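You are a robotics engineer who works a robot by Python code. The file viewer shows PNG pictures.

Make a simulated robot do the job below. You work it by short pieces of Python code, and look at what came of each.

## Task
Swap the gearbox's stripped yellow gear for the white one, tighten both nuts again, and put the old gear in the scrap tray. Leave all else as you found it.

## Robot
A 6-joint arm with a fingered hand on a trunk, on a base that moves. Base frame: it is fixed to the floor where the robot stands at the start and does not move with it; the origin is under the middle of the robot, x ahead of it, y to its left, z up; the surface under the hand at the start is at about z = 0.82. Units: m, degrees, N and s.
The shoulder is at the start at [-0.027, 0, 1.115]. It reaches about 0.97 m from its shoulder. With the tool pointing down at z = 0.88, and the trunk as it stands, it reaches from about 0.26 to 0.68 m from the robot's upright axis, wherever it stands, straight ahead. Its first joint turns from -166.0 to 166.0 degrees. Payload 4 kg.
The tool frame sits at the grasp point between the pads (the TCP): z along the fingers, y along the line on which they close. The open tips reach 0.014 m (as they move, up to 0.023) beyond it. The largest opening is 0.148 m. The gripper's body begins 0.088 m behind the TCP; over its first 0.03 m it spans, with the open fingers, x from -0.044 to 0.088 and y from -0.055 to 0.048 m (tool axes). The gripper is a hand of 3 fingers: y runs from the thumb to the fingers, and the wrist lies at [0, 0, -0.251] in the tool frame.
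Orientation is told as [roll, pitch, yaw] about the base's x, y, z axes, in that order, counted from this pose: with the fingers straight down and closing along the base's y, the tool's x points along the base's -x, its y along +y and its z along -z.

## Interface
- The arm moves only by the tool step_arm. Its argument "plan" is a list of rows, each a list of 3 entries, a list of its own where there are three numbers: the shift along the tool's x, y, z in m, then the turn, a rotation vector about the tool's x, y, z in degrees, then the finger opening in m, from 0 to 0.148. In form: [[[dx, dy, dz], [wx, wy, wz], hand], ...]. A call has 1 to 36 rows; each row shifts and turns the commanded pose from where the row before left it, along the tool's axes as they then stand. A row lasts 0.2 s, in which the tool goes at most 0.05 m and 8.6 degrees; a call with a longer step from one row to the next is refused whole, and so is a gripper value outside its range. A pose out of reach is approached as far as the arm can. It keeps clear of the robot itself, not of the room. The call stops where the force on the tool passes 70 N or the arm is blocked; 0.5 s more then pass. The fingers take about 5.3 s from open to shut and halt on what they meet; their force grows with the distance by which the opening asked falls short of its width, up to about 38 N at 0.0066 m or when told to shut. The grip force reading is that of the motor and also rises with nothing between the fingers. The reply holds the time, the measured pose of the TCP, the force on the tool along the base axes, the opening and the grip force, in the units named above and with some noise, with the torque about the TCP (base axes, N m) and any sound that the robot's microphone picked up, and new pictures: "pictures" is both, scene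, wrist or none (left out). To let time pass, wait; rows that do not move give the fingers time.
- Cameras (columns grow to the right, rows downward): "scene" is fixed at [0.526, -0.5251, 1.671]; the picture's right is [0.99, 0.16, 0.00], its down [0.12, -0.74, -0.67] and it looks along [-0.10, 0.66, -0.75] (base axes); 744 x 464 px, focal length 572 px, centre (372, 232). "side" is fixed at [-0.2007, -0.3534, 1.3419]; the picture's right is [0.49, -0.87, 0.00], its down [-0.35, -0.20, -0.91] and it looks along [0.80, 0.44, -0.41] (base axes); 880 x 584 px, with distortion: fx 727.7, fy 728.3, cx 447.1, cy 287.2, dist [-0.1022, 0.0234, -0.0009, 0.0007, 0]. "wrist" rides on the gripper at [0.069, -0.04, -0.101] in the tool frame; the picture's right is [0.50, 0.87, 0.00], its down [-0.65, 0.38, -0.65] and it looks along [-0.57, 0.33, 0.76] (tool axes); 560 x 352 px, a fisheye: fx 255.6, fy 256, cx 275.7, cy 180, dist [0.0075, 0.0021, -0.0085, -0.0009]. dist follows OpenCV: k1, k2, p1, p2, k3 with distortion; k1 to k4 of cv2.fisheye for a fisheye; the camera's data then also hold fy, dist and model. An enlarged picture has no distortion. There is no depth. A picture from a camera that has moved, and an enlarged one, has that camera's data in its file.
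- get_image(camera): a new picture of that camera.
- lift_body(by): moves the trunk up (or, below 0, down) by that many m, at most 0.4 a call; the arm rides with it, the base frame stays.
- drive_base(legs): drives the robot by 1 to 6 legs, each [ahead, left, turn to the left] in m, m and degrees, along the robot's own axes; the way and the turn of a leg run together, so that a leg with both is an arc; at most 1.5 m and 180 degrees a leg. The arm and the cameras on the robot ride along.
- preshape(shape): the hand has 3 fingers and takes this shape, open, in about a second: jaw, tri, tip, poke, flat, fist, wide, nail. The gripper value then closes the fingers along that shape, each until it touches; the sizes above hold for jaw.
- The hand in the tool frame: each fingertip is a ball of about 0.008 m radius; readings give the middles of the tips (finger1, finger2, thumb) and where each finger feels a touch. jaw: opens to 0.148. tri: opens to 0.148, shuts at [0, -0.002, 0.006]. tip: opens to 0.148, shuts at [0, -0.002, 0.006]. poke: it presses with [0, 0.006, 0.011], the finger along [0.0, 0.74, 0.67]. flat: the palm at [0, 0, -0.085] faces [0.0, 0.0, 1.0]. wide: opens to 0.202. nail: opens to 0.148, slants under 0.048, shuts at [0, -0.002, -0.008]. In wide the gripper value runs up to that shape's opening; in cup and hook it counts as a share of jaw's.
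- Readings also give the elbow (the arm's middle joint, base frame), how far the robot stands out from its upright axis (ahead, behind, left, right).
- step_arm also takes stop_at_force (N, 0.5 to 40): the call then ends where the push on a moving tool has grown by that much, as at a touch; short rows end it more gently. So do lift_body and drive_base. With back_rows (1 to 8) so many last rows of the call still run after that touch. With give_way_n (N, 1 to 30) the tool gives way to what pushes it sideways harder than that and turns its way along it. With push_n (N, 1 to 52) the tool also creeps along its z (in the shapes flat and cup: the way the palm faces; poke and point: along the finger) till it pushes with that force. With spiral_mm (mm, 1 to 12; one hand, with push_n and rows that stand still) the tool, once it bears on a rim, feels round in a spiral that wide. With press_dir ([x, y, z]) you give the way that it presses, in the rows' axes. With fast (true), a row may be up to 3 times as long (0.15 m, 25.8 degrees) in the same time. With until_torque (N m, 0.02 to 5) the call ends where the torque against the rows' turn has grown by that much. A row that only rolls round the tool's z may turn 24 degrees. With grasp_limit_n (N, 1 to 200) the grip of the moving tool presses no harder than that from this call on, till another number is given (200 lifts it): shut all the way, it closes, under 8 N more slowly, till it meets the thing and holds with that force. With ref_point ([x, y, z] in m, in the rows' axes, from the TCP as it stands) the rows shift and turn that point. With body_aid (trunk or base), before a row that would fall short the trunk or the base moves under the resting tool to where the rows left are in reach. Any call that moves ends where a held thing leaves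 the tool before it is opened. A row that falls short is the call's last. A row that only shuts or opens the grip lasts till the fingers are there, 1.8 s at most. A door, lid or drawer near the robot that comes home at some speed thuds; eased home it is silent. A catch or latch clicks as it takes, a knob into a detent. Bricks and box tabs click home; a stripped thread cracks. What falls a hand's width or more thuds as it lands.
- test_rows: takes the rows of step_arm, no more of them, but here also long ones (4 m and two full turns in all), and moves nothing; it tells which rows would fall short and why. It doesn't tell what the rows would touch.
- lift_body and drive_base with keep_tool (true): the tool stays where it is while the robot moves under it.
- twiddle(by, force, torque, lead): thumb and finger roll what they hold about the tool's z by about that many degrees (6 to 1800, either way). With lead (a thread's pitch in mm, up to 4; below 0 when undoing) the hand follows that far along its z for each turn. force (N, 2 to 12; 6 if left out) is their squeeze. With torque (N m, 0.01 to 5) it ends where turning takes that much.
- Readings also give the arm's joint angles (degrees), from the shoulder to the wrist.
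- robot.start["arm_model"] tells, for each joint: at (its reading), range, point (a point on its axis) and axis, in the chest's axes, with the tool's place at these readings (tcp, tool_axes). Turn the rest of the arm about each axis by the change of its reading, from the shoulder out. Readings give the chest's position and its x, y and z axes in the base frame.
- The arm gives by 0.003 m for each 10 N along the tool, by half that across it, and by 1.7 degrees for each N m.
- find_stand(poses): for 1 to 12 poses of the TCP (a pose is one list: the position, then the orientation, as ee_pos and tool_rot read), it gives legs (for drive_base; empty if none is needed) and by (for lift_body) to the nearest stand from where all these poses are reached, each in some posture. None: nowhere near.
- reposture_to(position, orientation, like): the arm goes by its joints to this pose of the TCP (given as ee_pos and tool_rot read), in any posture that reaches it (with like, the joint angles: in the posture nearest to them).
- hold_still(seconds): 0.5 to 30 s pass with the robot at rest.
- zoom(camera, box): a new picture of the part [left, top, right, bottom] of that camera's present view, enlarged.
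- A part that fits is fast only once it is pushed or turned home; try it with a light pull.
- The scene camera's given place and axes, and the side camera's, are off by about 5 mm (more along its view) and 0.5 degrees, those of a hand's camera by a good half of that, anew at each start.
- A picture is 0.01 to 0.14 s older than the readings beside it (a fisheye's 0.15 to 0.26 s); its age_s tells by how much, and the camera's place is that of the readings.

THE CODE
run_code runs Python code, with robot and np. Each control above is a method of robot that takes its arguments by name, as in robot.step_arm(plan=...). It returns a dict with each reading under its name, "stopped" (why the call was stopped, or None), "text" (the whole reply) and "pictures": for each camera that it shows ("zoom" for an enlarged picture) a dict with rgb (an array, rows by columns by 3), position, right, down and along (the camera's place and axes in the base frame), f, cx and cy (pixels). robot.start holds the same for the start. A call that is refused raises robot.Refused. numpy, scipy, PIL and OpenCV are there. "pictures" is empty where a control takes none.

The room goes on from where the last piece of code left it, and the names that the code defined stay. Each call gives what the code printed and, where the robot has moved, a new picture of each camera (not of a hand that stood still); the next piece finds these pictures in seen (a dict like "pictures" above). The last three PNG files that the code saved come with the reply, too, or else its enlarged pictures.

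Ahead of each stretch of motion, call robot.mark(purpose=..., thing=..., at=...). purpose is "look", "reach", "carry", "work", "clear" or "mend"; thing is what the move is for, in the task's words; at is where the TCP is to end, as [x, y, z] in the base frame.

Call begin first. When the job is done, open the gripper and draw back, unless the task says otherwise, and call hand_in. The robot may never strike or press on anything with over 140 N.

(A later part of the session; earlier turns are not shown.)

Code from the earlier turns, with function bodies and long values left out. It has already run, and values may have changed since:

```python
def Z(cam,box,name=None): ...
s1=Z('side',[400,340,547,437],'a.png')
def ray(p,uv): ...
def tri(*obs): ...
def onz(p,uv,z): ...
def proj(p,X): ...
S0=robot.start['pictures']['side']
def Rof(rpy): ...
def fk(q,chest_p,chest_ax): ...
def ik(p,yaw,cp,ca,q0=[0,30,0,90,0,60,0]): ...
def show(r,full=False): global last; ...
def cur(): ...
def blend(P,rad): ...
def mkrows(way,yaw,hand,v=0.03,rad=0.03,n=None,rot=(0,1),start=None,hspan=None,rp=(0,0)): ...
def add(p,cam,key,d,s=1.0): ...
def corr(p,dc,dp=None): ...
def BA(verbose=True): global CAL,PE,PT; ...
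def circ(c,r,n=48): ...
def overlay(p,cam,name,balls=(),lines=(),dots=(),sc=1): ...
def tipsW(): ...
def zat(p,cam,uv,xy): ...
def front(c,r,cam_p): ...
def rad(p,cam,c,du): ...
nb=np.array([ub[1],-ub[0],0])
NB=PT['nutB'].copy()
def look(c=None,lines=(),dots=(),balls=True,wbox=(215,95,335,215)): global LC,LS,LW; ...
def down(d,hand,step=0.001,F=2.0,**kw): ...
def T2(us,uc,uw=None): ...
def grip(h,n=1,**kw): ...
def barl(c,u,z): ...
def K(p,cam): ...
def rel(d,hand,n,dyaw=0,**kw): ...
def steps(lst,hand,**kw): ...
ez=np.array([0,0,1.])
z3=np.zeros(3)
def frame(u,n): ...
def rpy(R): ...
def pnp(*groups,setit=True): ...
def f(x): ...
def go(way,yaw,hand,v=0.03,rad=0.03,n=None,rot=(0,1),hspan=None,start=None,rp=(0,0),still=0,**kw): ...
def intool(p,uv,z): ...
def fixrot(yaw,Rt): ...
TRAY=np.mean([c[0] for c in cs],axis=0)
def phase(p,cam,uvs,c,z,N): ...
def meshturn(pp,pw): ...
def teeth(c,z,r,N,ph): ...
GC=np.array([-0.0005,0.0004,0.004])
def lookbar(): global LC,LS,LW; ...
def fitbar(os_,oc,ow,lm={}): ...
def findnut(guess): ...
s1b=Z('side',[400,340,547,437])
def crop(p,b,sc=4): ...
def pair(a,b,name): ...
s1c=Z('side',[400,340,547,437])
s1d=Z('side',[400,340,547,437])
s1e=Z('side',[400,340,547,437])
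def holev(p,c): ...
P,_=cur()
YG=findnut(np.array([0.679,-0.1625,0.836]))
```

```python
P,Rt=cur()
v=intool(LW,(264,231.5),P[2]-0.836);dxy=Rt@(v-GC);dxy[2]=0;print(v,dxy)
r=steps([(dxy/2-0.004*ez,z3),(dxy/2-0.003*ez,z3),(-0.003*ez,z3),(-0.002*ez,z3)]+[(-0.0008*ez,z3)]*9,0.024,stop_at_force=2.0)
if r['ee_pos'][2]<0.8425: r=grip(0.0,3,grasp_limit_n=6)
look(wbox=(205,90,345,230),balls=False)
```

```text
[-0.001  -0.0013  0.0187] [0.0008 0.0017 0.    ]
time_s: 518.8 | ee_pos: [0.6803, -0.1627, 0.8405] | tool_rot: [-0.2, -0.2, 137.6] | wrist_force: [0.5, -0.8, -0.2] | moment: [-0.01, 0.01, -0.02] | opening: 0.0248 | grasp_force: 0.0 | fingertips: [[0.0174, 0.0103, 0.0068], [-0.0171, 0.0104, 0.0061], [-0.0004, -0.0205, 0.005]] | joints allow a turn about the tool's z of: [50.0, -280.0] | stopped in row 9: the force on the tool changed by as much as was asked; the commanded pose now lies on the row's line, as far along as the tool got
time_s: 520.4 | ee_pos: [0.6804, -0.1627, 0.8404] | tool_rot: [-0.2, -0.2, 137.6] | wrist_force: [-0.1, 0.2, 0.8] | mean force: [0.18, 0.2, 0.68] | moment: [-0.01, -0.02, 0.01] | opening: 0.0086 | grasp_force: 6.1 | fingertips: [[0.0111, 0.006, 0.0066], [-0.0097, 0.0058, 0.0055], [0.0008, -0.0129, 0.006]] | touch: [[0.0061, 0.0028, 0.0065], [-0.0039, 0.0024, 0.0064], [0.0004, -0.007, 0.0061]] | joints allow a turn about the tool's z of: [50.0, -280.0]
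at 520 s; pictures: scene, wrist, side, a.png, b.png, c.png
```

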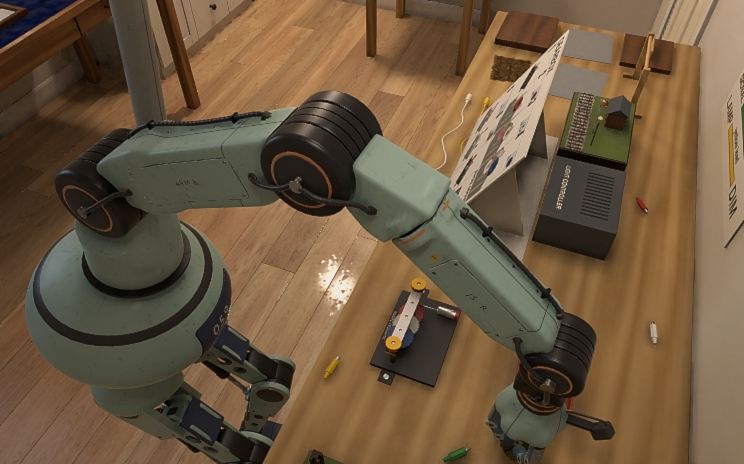

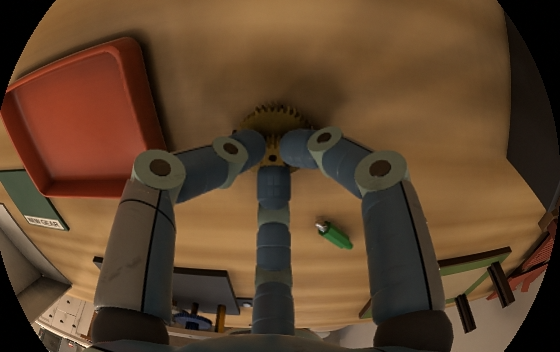

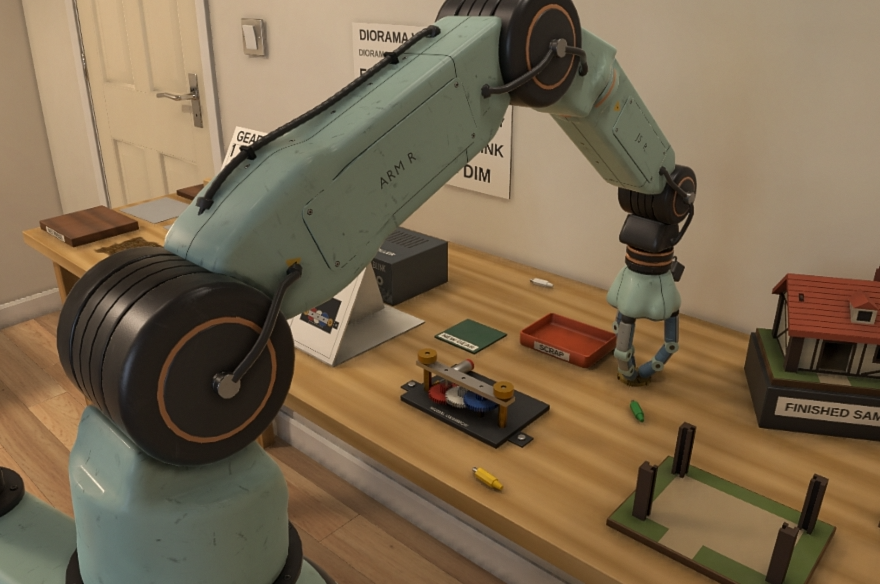

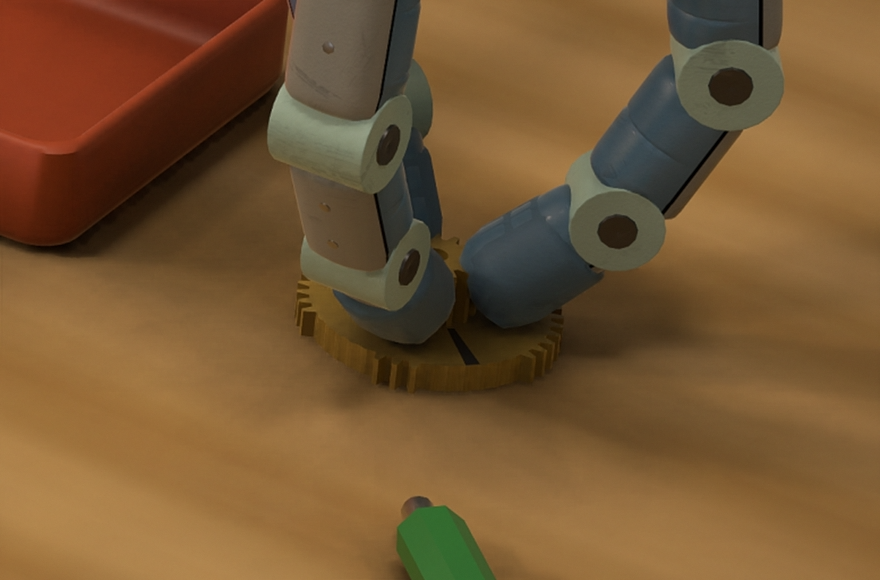

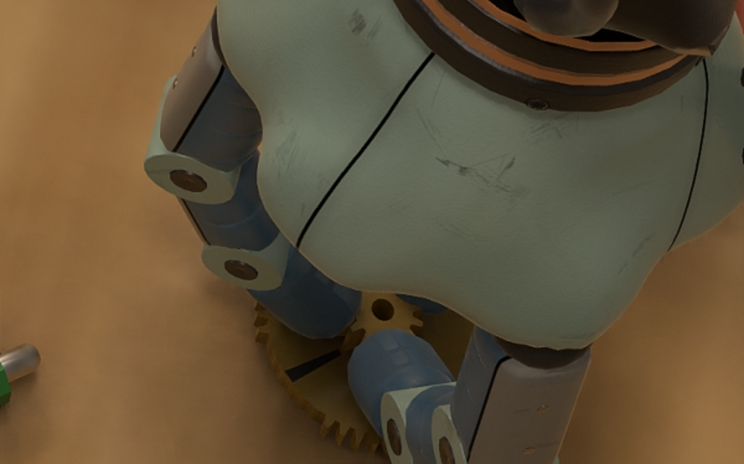

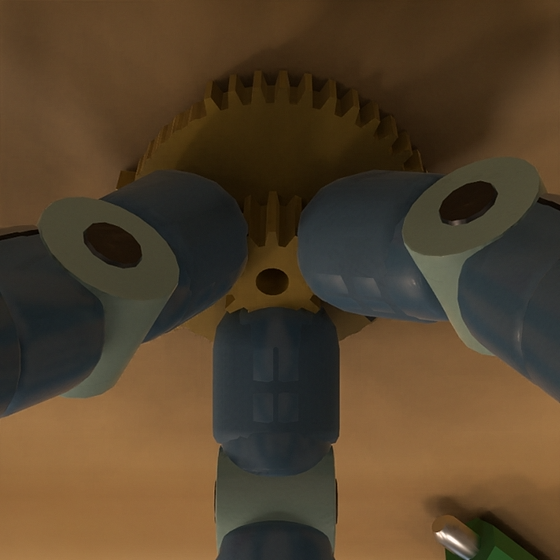

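```python
P,_=cur();T=TRAY+0.004*nb
robot.mark(purpose='carry',thing='old yellow gear',at=[T[0],T[1],0.843])
r=go([[P[0],P[1],0.89],[T[0],T[1],0.89],[T[0],T[1],0.849]],137.5,0.0,v=0.02,rad=0.022)
if not r['stopped']: r=down(0.012,0.0)
look(wbox=(175,60,375,260),balls=False)
```

```text
time_s: 523.7 | ee_pos: [0.73, -0.0502, 0.8479] | tool_rot: [0.2, 0.0, 137.5] | wrist_force: [0.2, 0.3, -0.8] | moment: [-0.01, -0.01, 0.02] | opening: 0.0086 | grasp_force: 6.0 | fingertips: [[0.0111, 0.006, 0.0066], [-0.0088, 0.005, 0.0061], [0.0008, -0.0129, 0.006]] | touch: [[0.0059, 0.0023, 0.0061], [-0.0045, 0.0025, 0.006], [-0.0005, -0.0069, 0.0057]] | joints allow a turn about the tool's z of: [40.0, -300.0]
time_s: 525.8 | ee_pos: [0.7296, -0.0505, 0.8441] | tool_rot: [0.1, 0.1, 137.5] | wrist_force: [-0.7, -0.1, 1.9] | moment: [0.03, -0.01, 0.01] | opening: 0.0086 | grasp_force: 5.8 | fingertips: [[0.0108, 0.0072, 0.0058], [-0.0088, 0.005, 0.0061], [0.0008, -0.0129, 0.006]] | touch: [[0.006, 0.0029, 0.006], [-0.0045, 0.0034, 0.0063], [0.001, -0.0072, 0.0074]] | joints allow a turn about the tool's z of: [40.0, -300.0] | stopped in row 8: the force on the tool changed by as much as was asked; the commanded pose now lies on the row's line, as far along as the tool got
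at 526 s; pictures: scene, wrist, side, a.png, b.png, c.png
```

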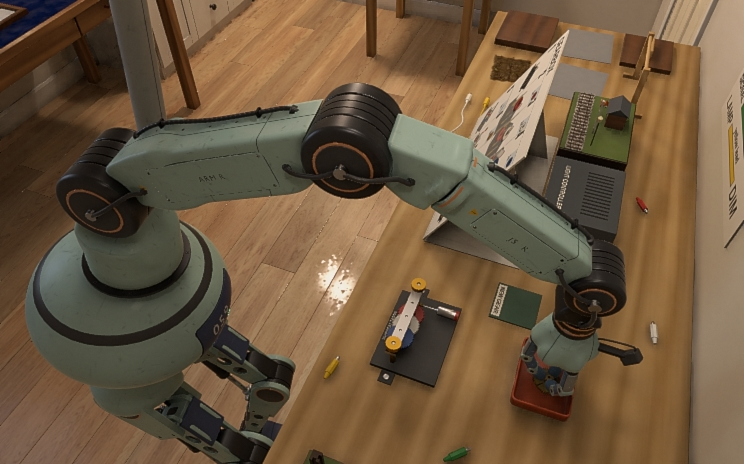

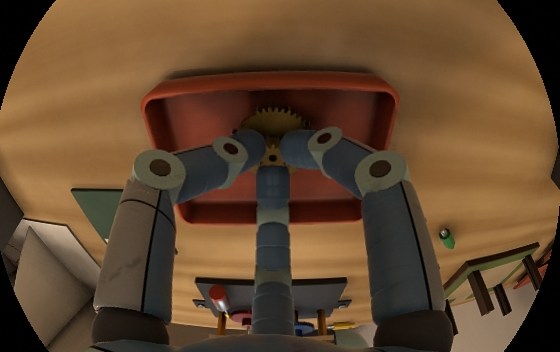

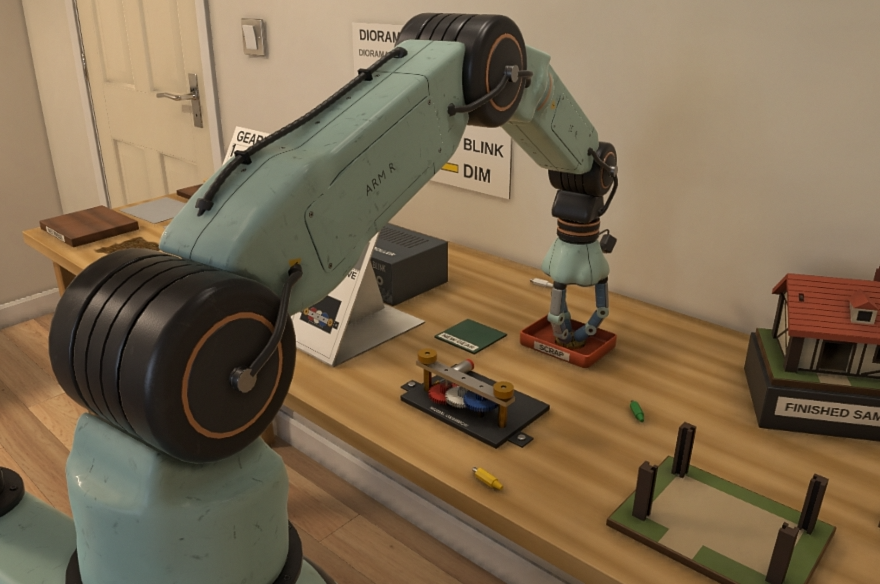

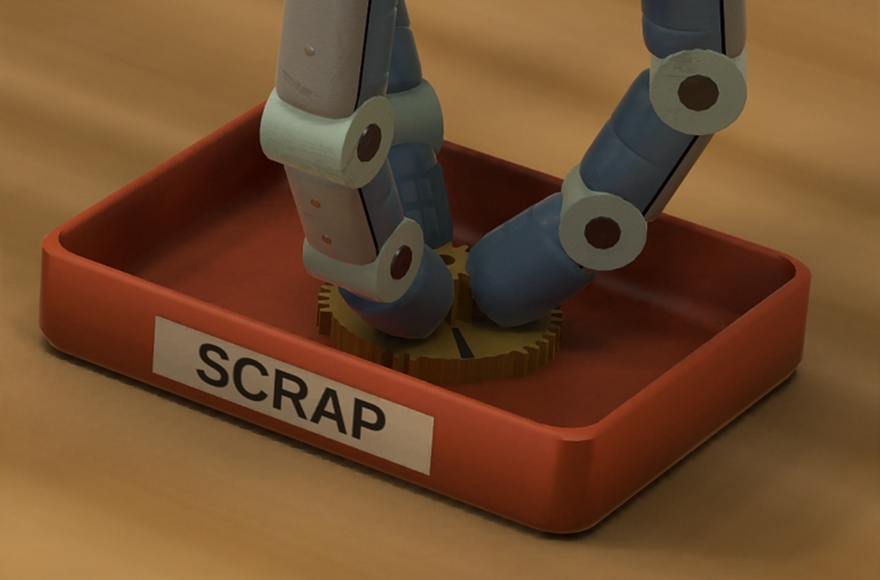

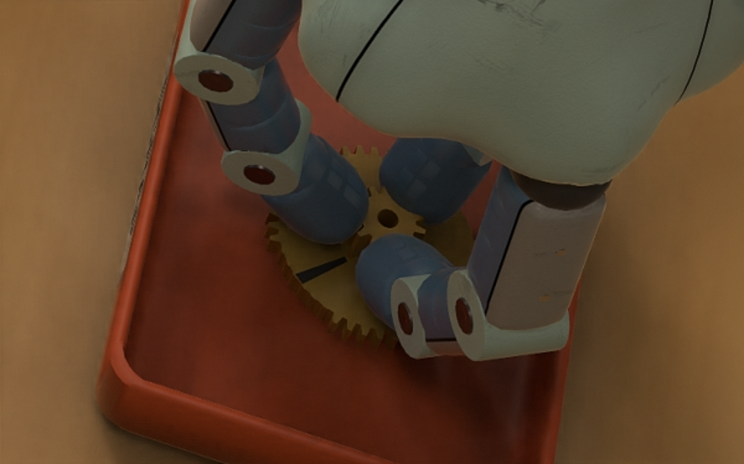

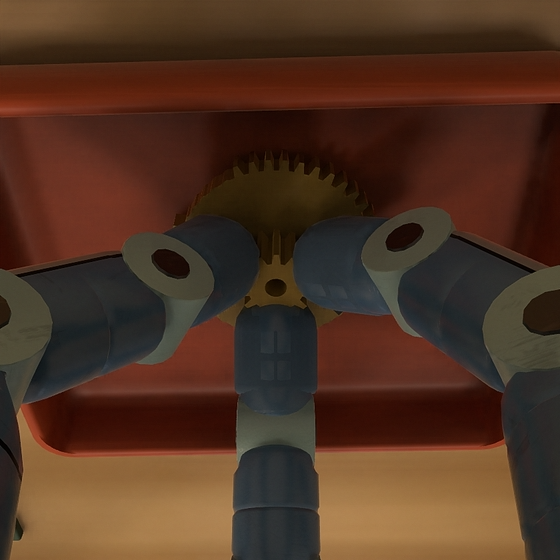

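```python
P,_=cur();E=[0.62,-0.07,1.03]
robot.mark(purpose='clear',thing='old yellow gear',at=E)
r=grip(0.021)
r=go([[P[0],P[1],0.94],E],137.5,0.10,v=0.022,rad=0.05,hspan=(0.18,0.021))
sf=Z('side',[400,340,547,437],'a.png');cf=Z('scene',[345,270,500,392],'b.png');tf=Z('side',[505,300,630,383],'c.png')
```

```text
time_s: 527.1 | ee_pos: [0.7296, -0.0505, 0.8441] | tool_rot: [0.2, 0.1, 137.5] | wrist_force: [0.3, -0.4, -0.1] | mean force: [0.13, 0.26, 0.73] | moment: [0.01, 0.01, 0.01] | opening: 0.0222 | grasp_force: 0.0 | fingertips: [[0.0159, 0.0097, 0.0064], [-0.0163, 0.0084, 0.0058], [-0.0001, -0.0196, 0.0062]] | joints allow a turn about the tool's z of: [40.0, -300.0]
time_s: 530.6 | ee_pos: [0.6192, -0.0712, 1.0299] | tool_rot: [0.1, 0.1, 137.5] | wrist_force: [-0.3, 1.1, 0.0] | moment: [-0.02, 0.01, 0.02] | opening: 0.0992 | grasp_force: 0.0 | fingertips: [[0.0499, 0.0287, 0.0061], [-0.0496, 0.0289, 0.0053], [-0.0007, -0.0577, 0.0063]] | joints allow a turn about the tool's z of: [40.0, -290.0]
at 531 s; pictures: scene, wrist, side, a.png, b.png, c.png
```

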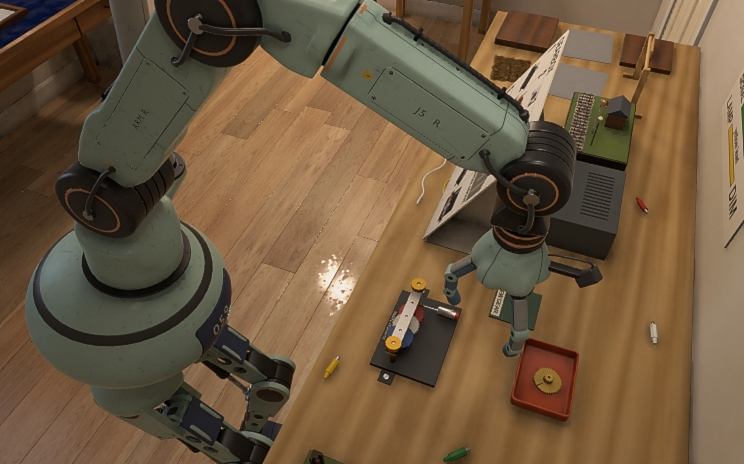

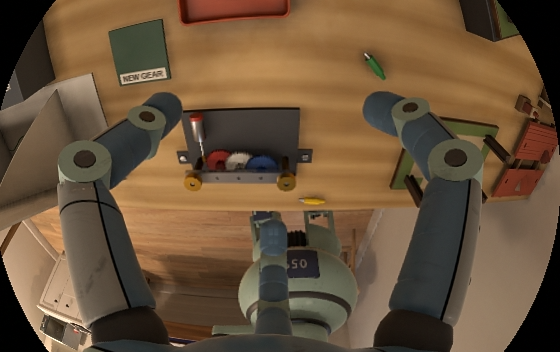

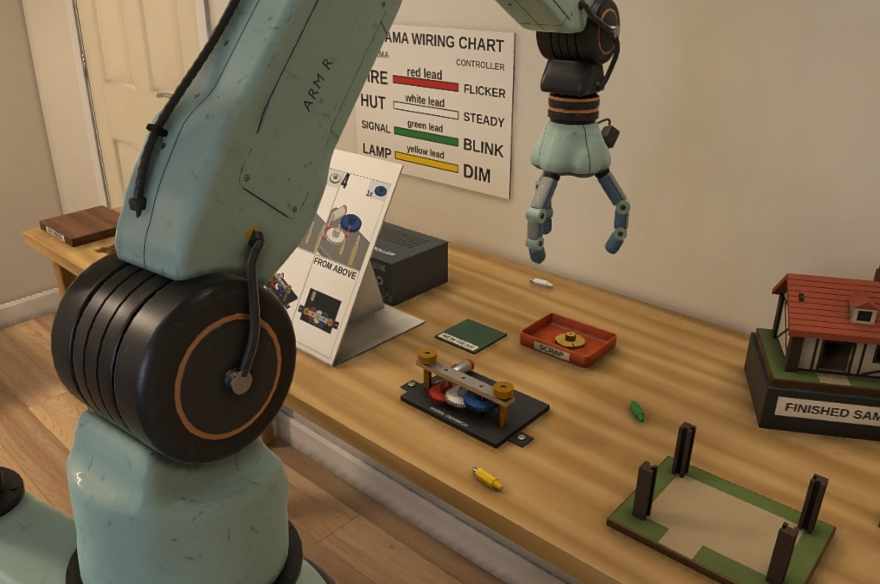

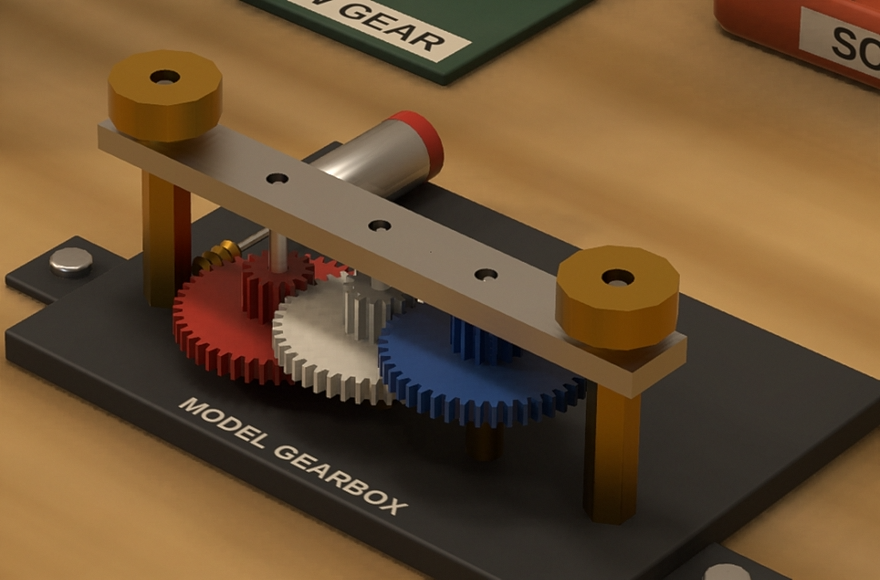

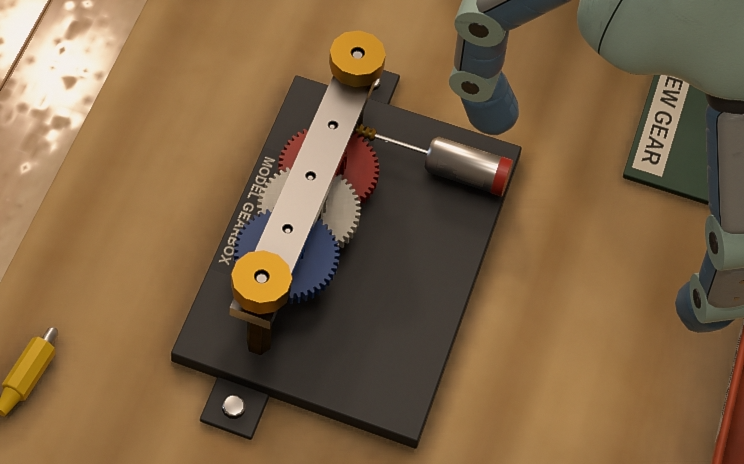

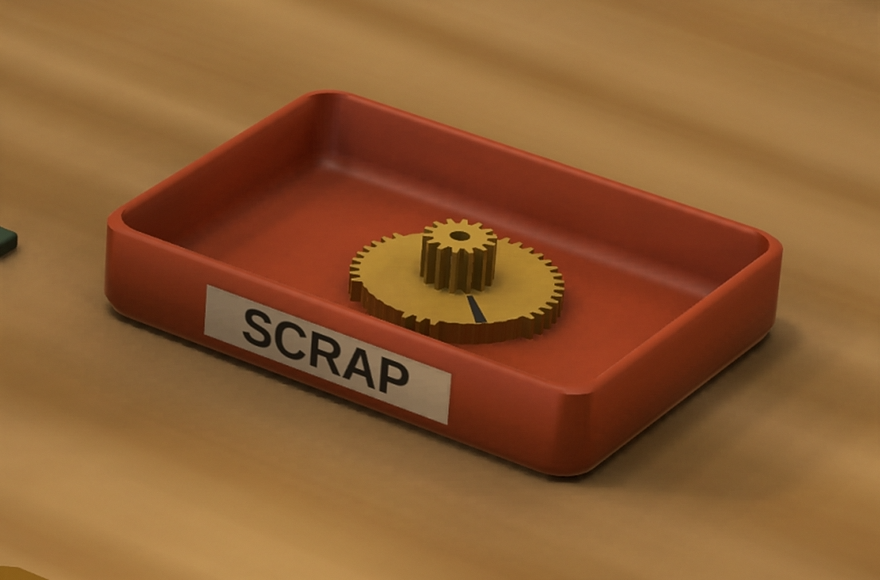

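Request:
hand_in()

```text
Handed in.
```

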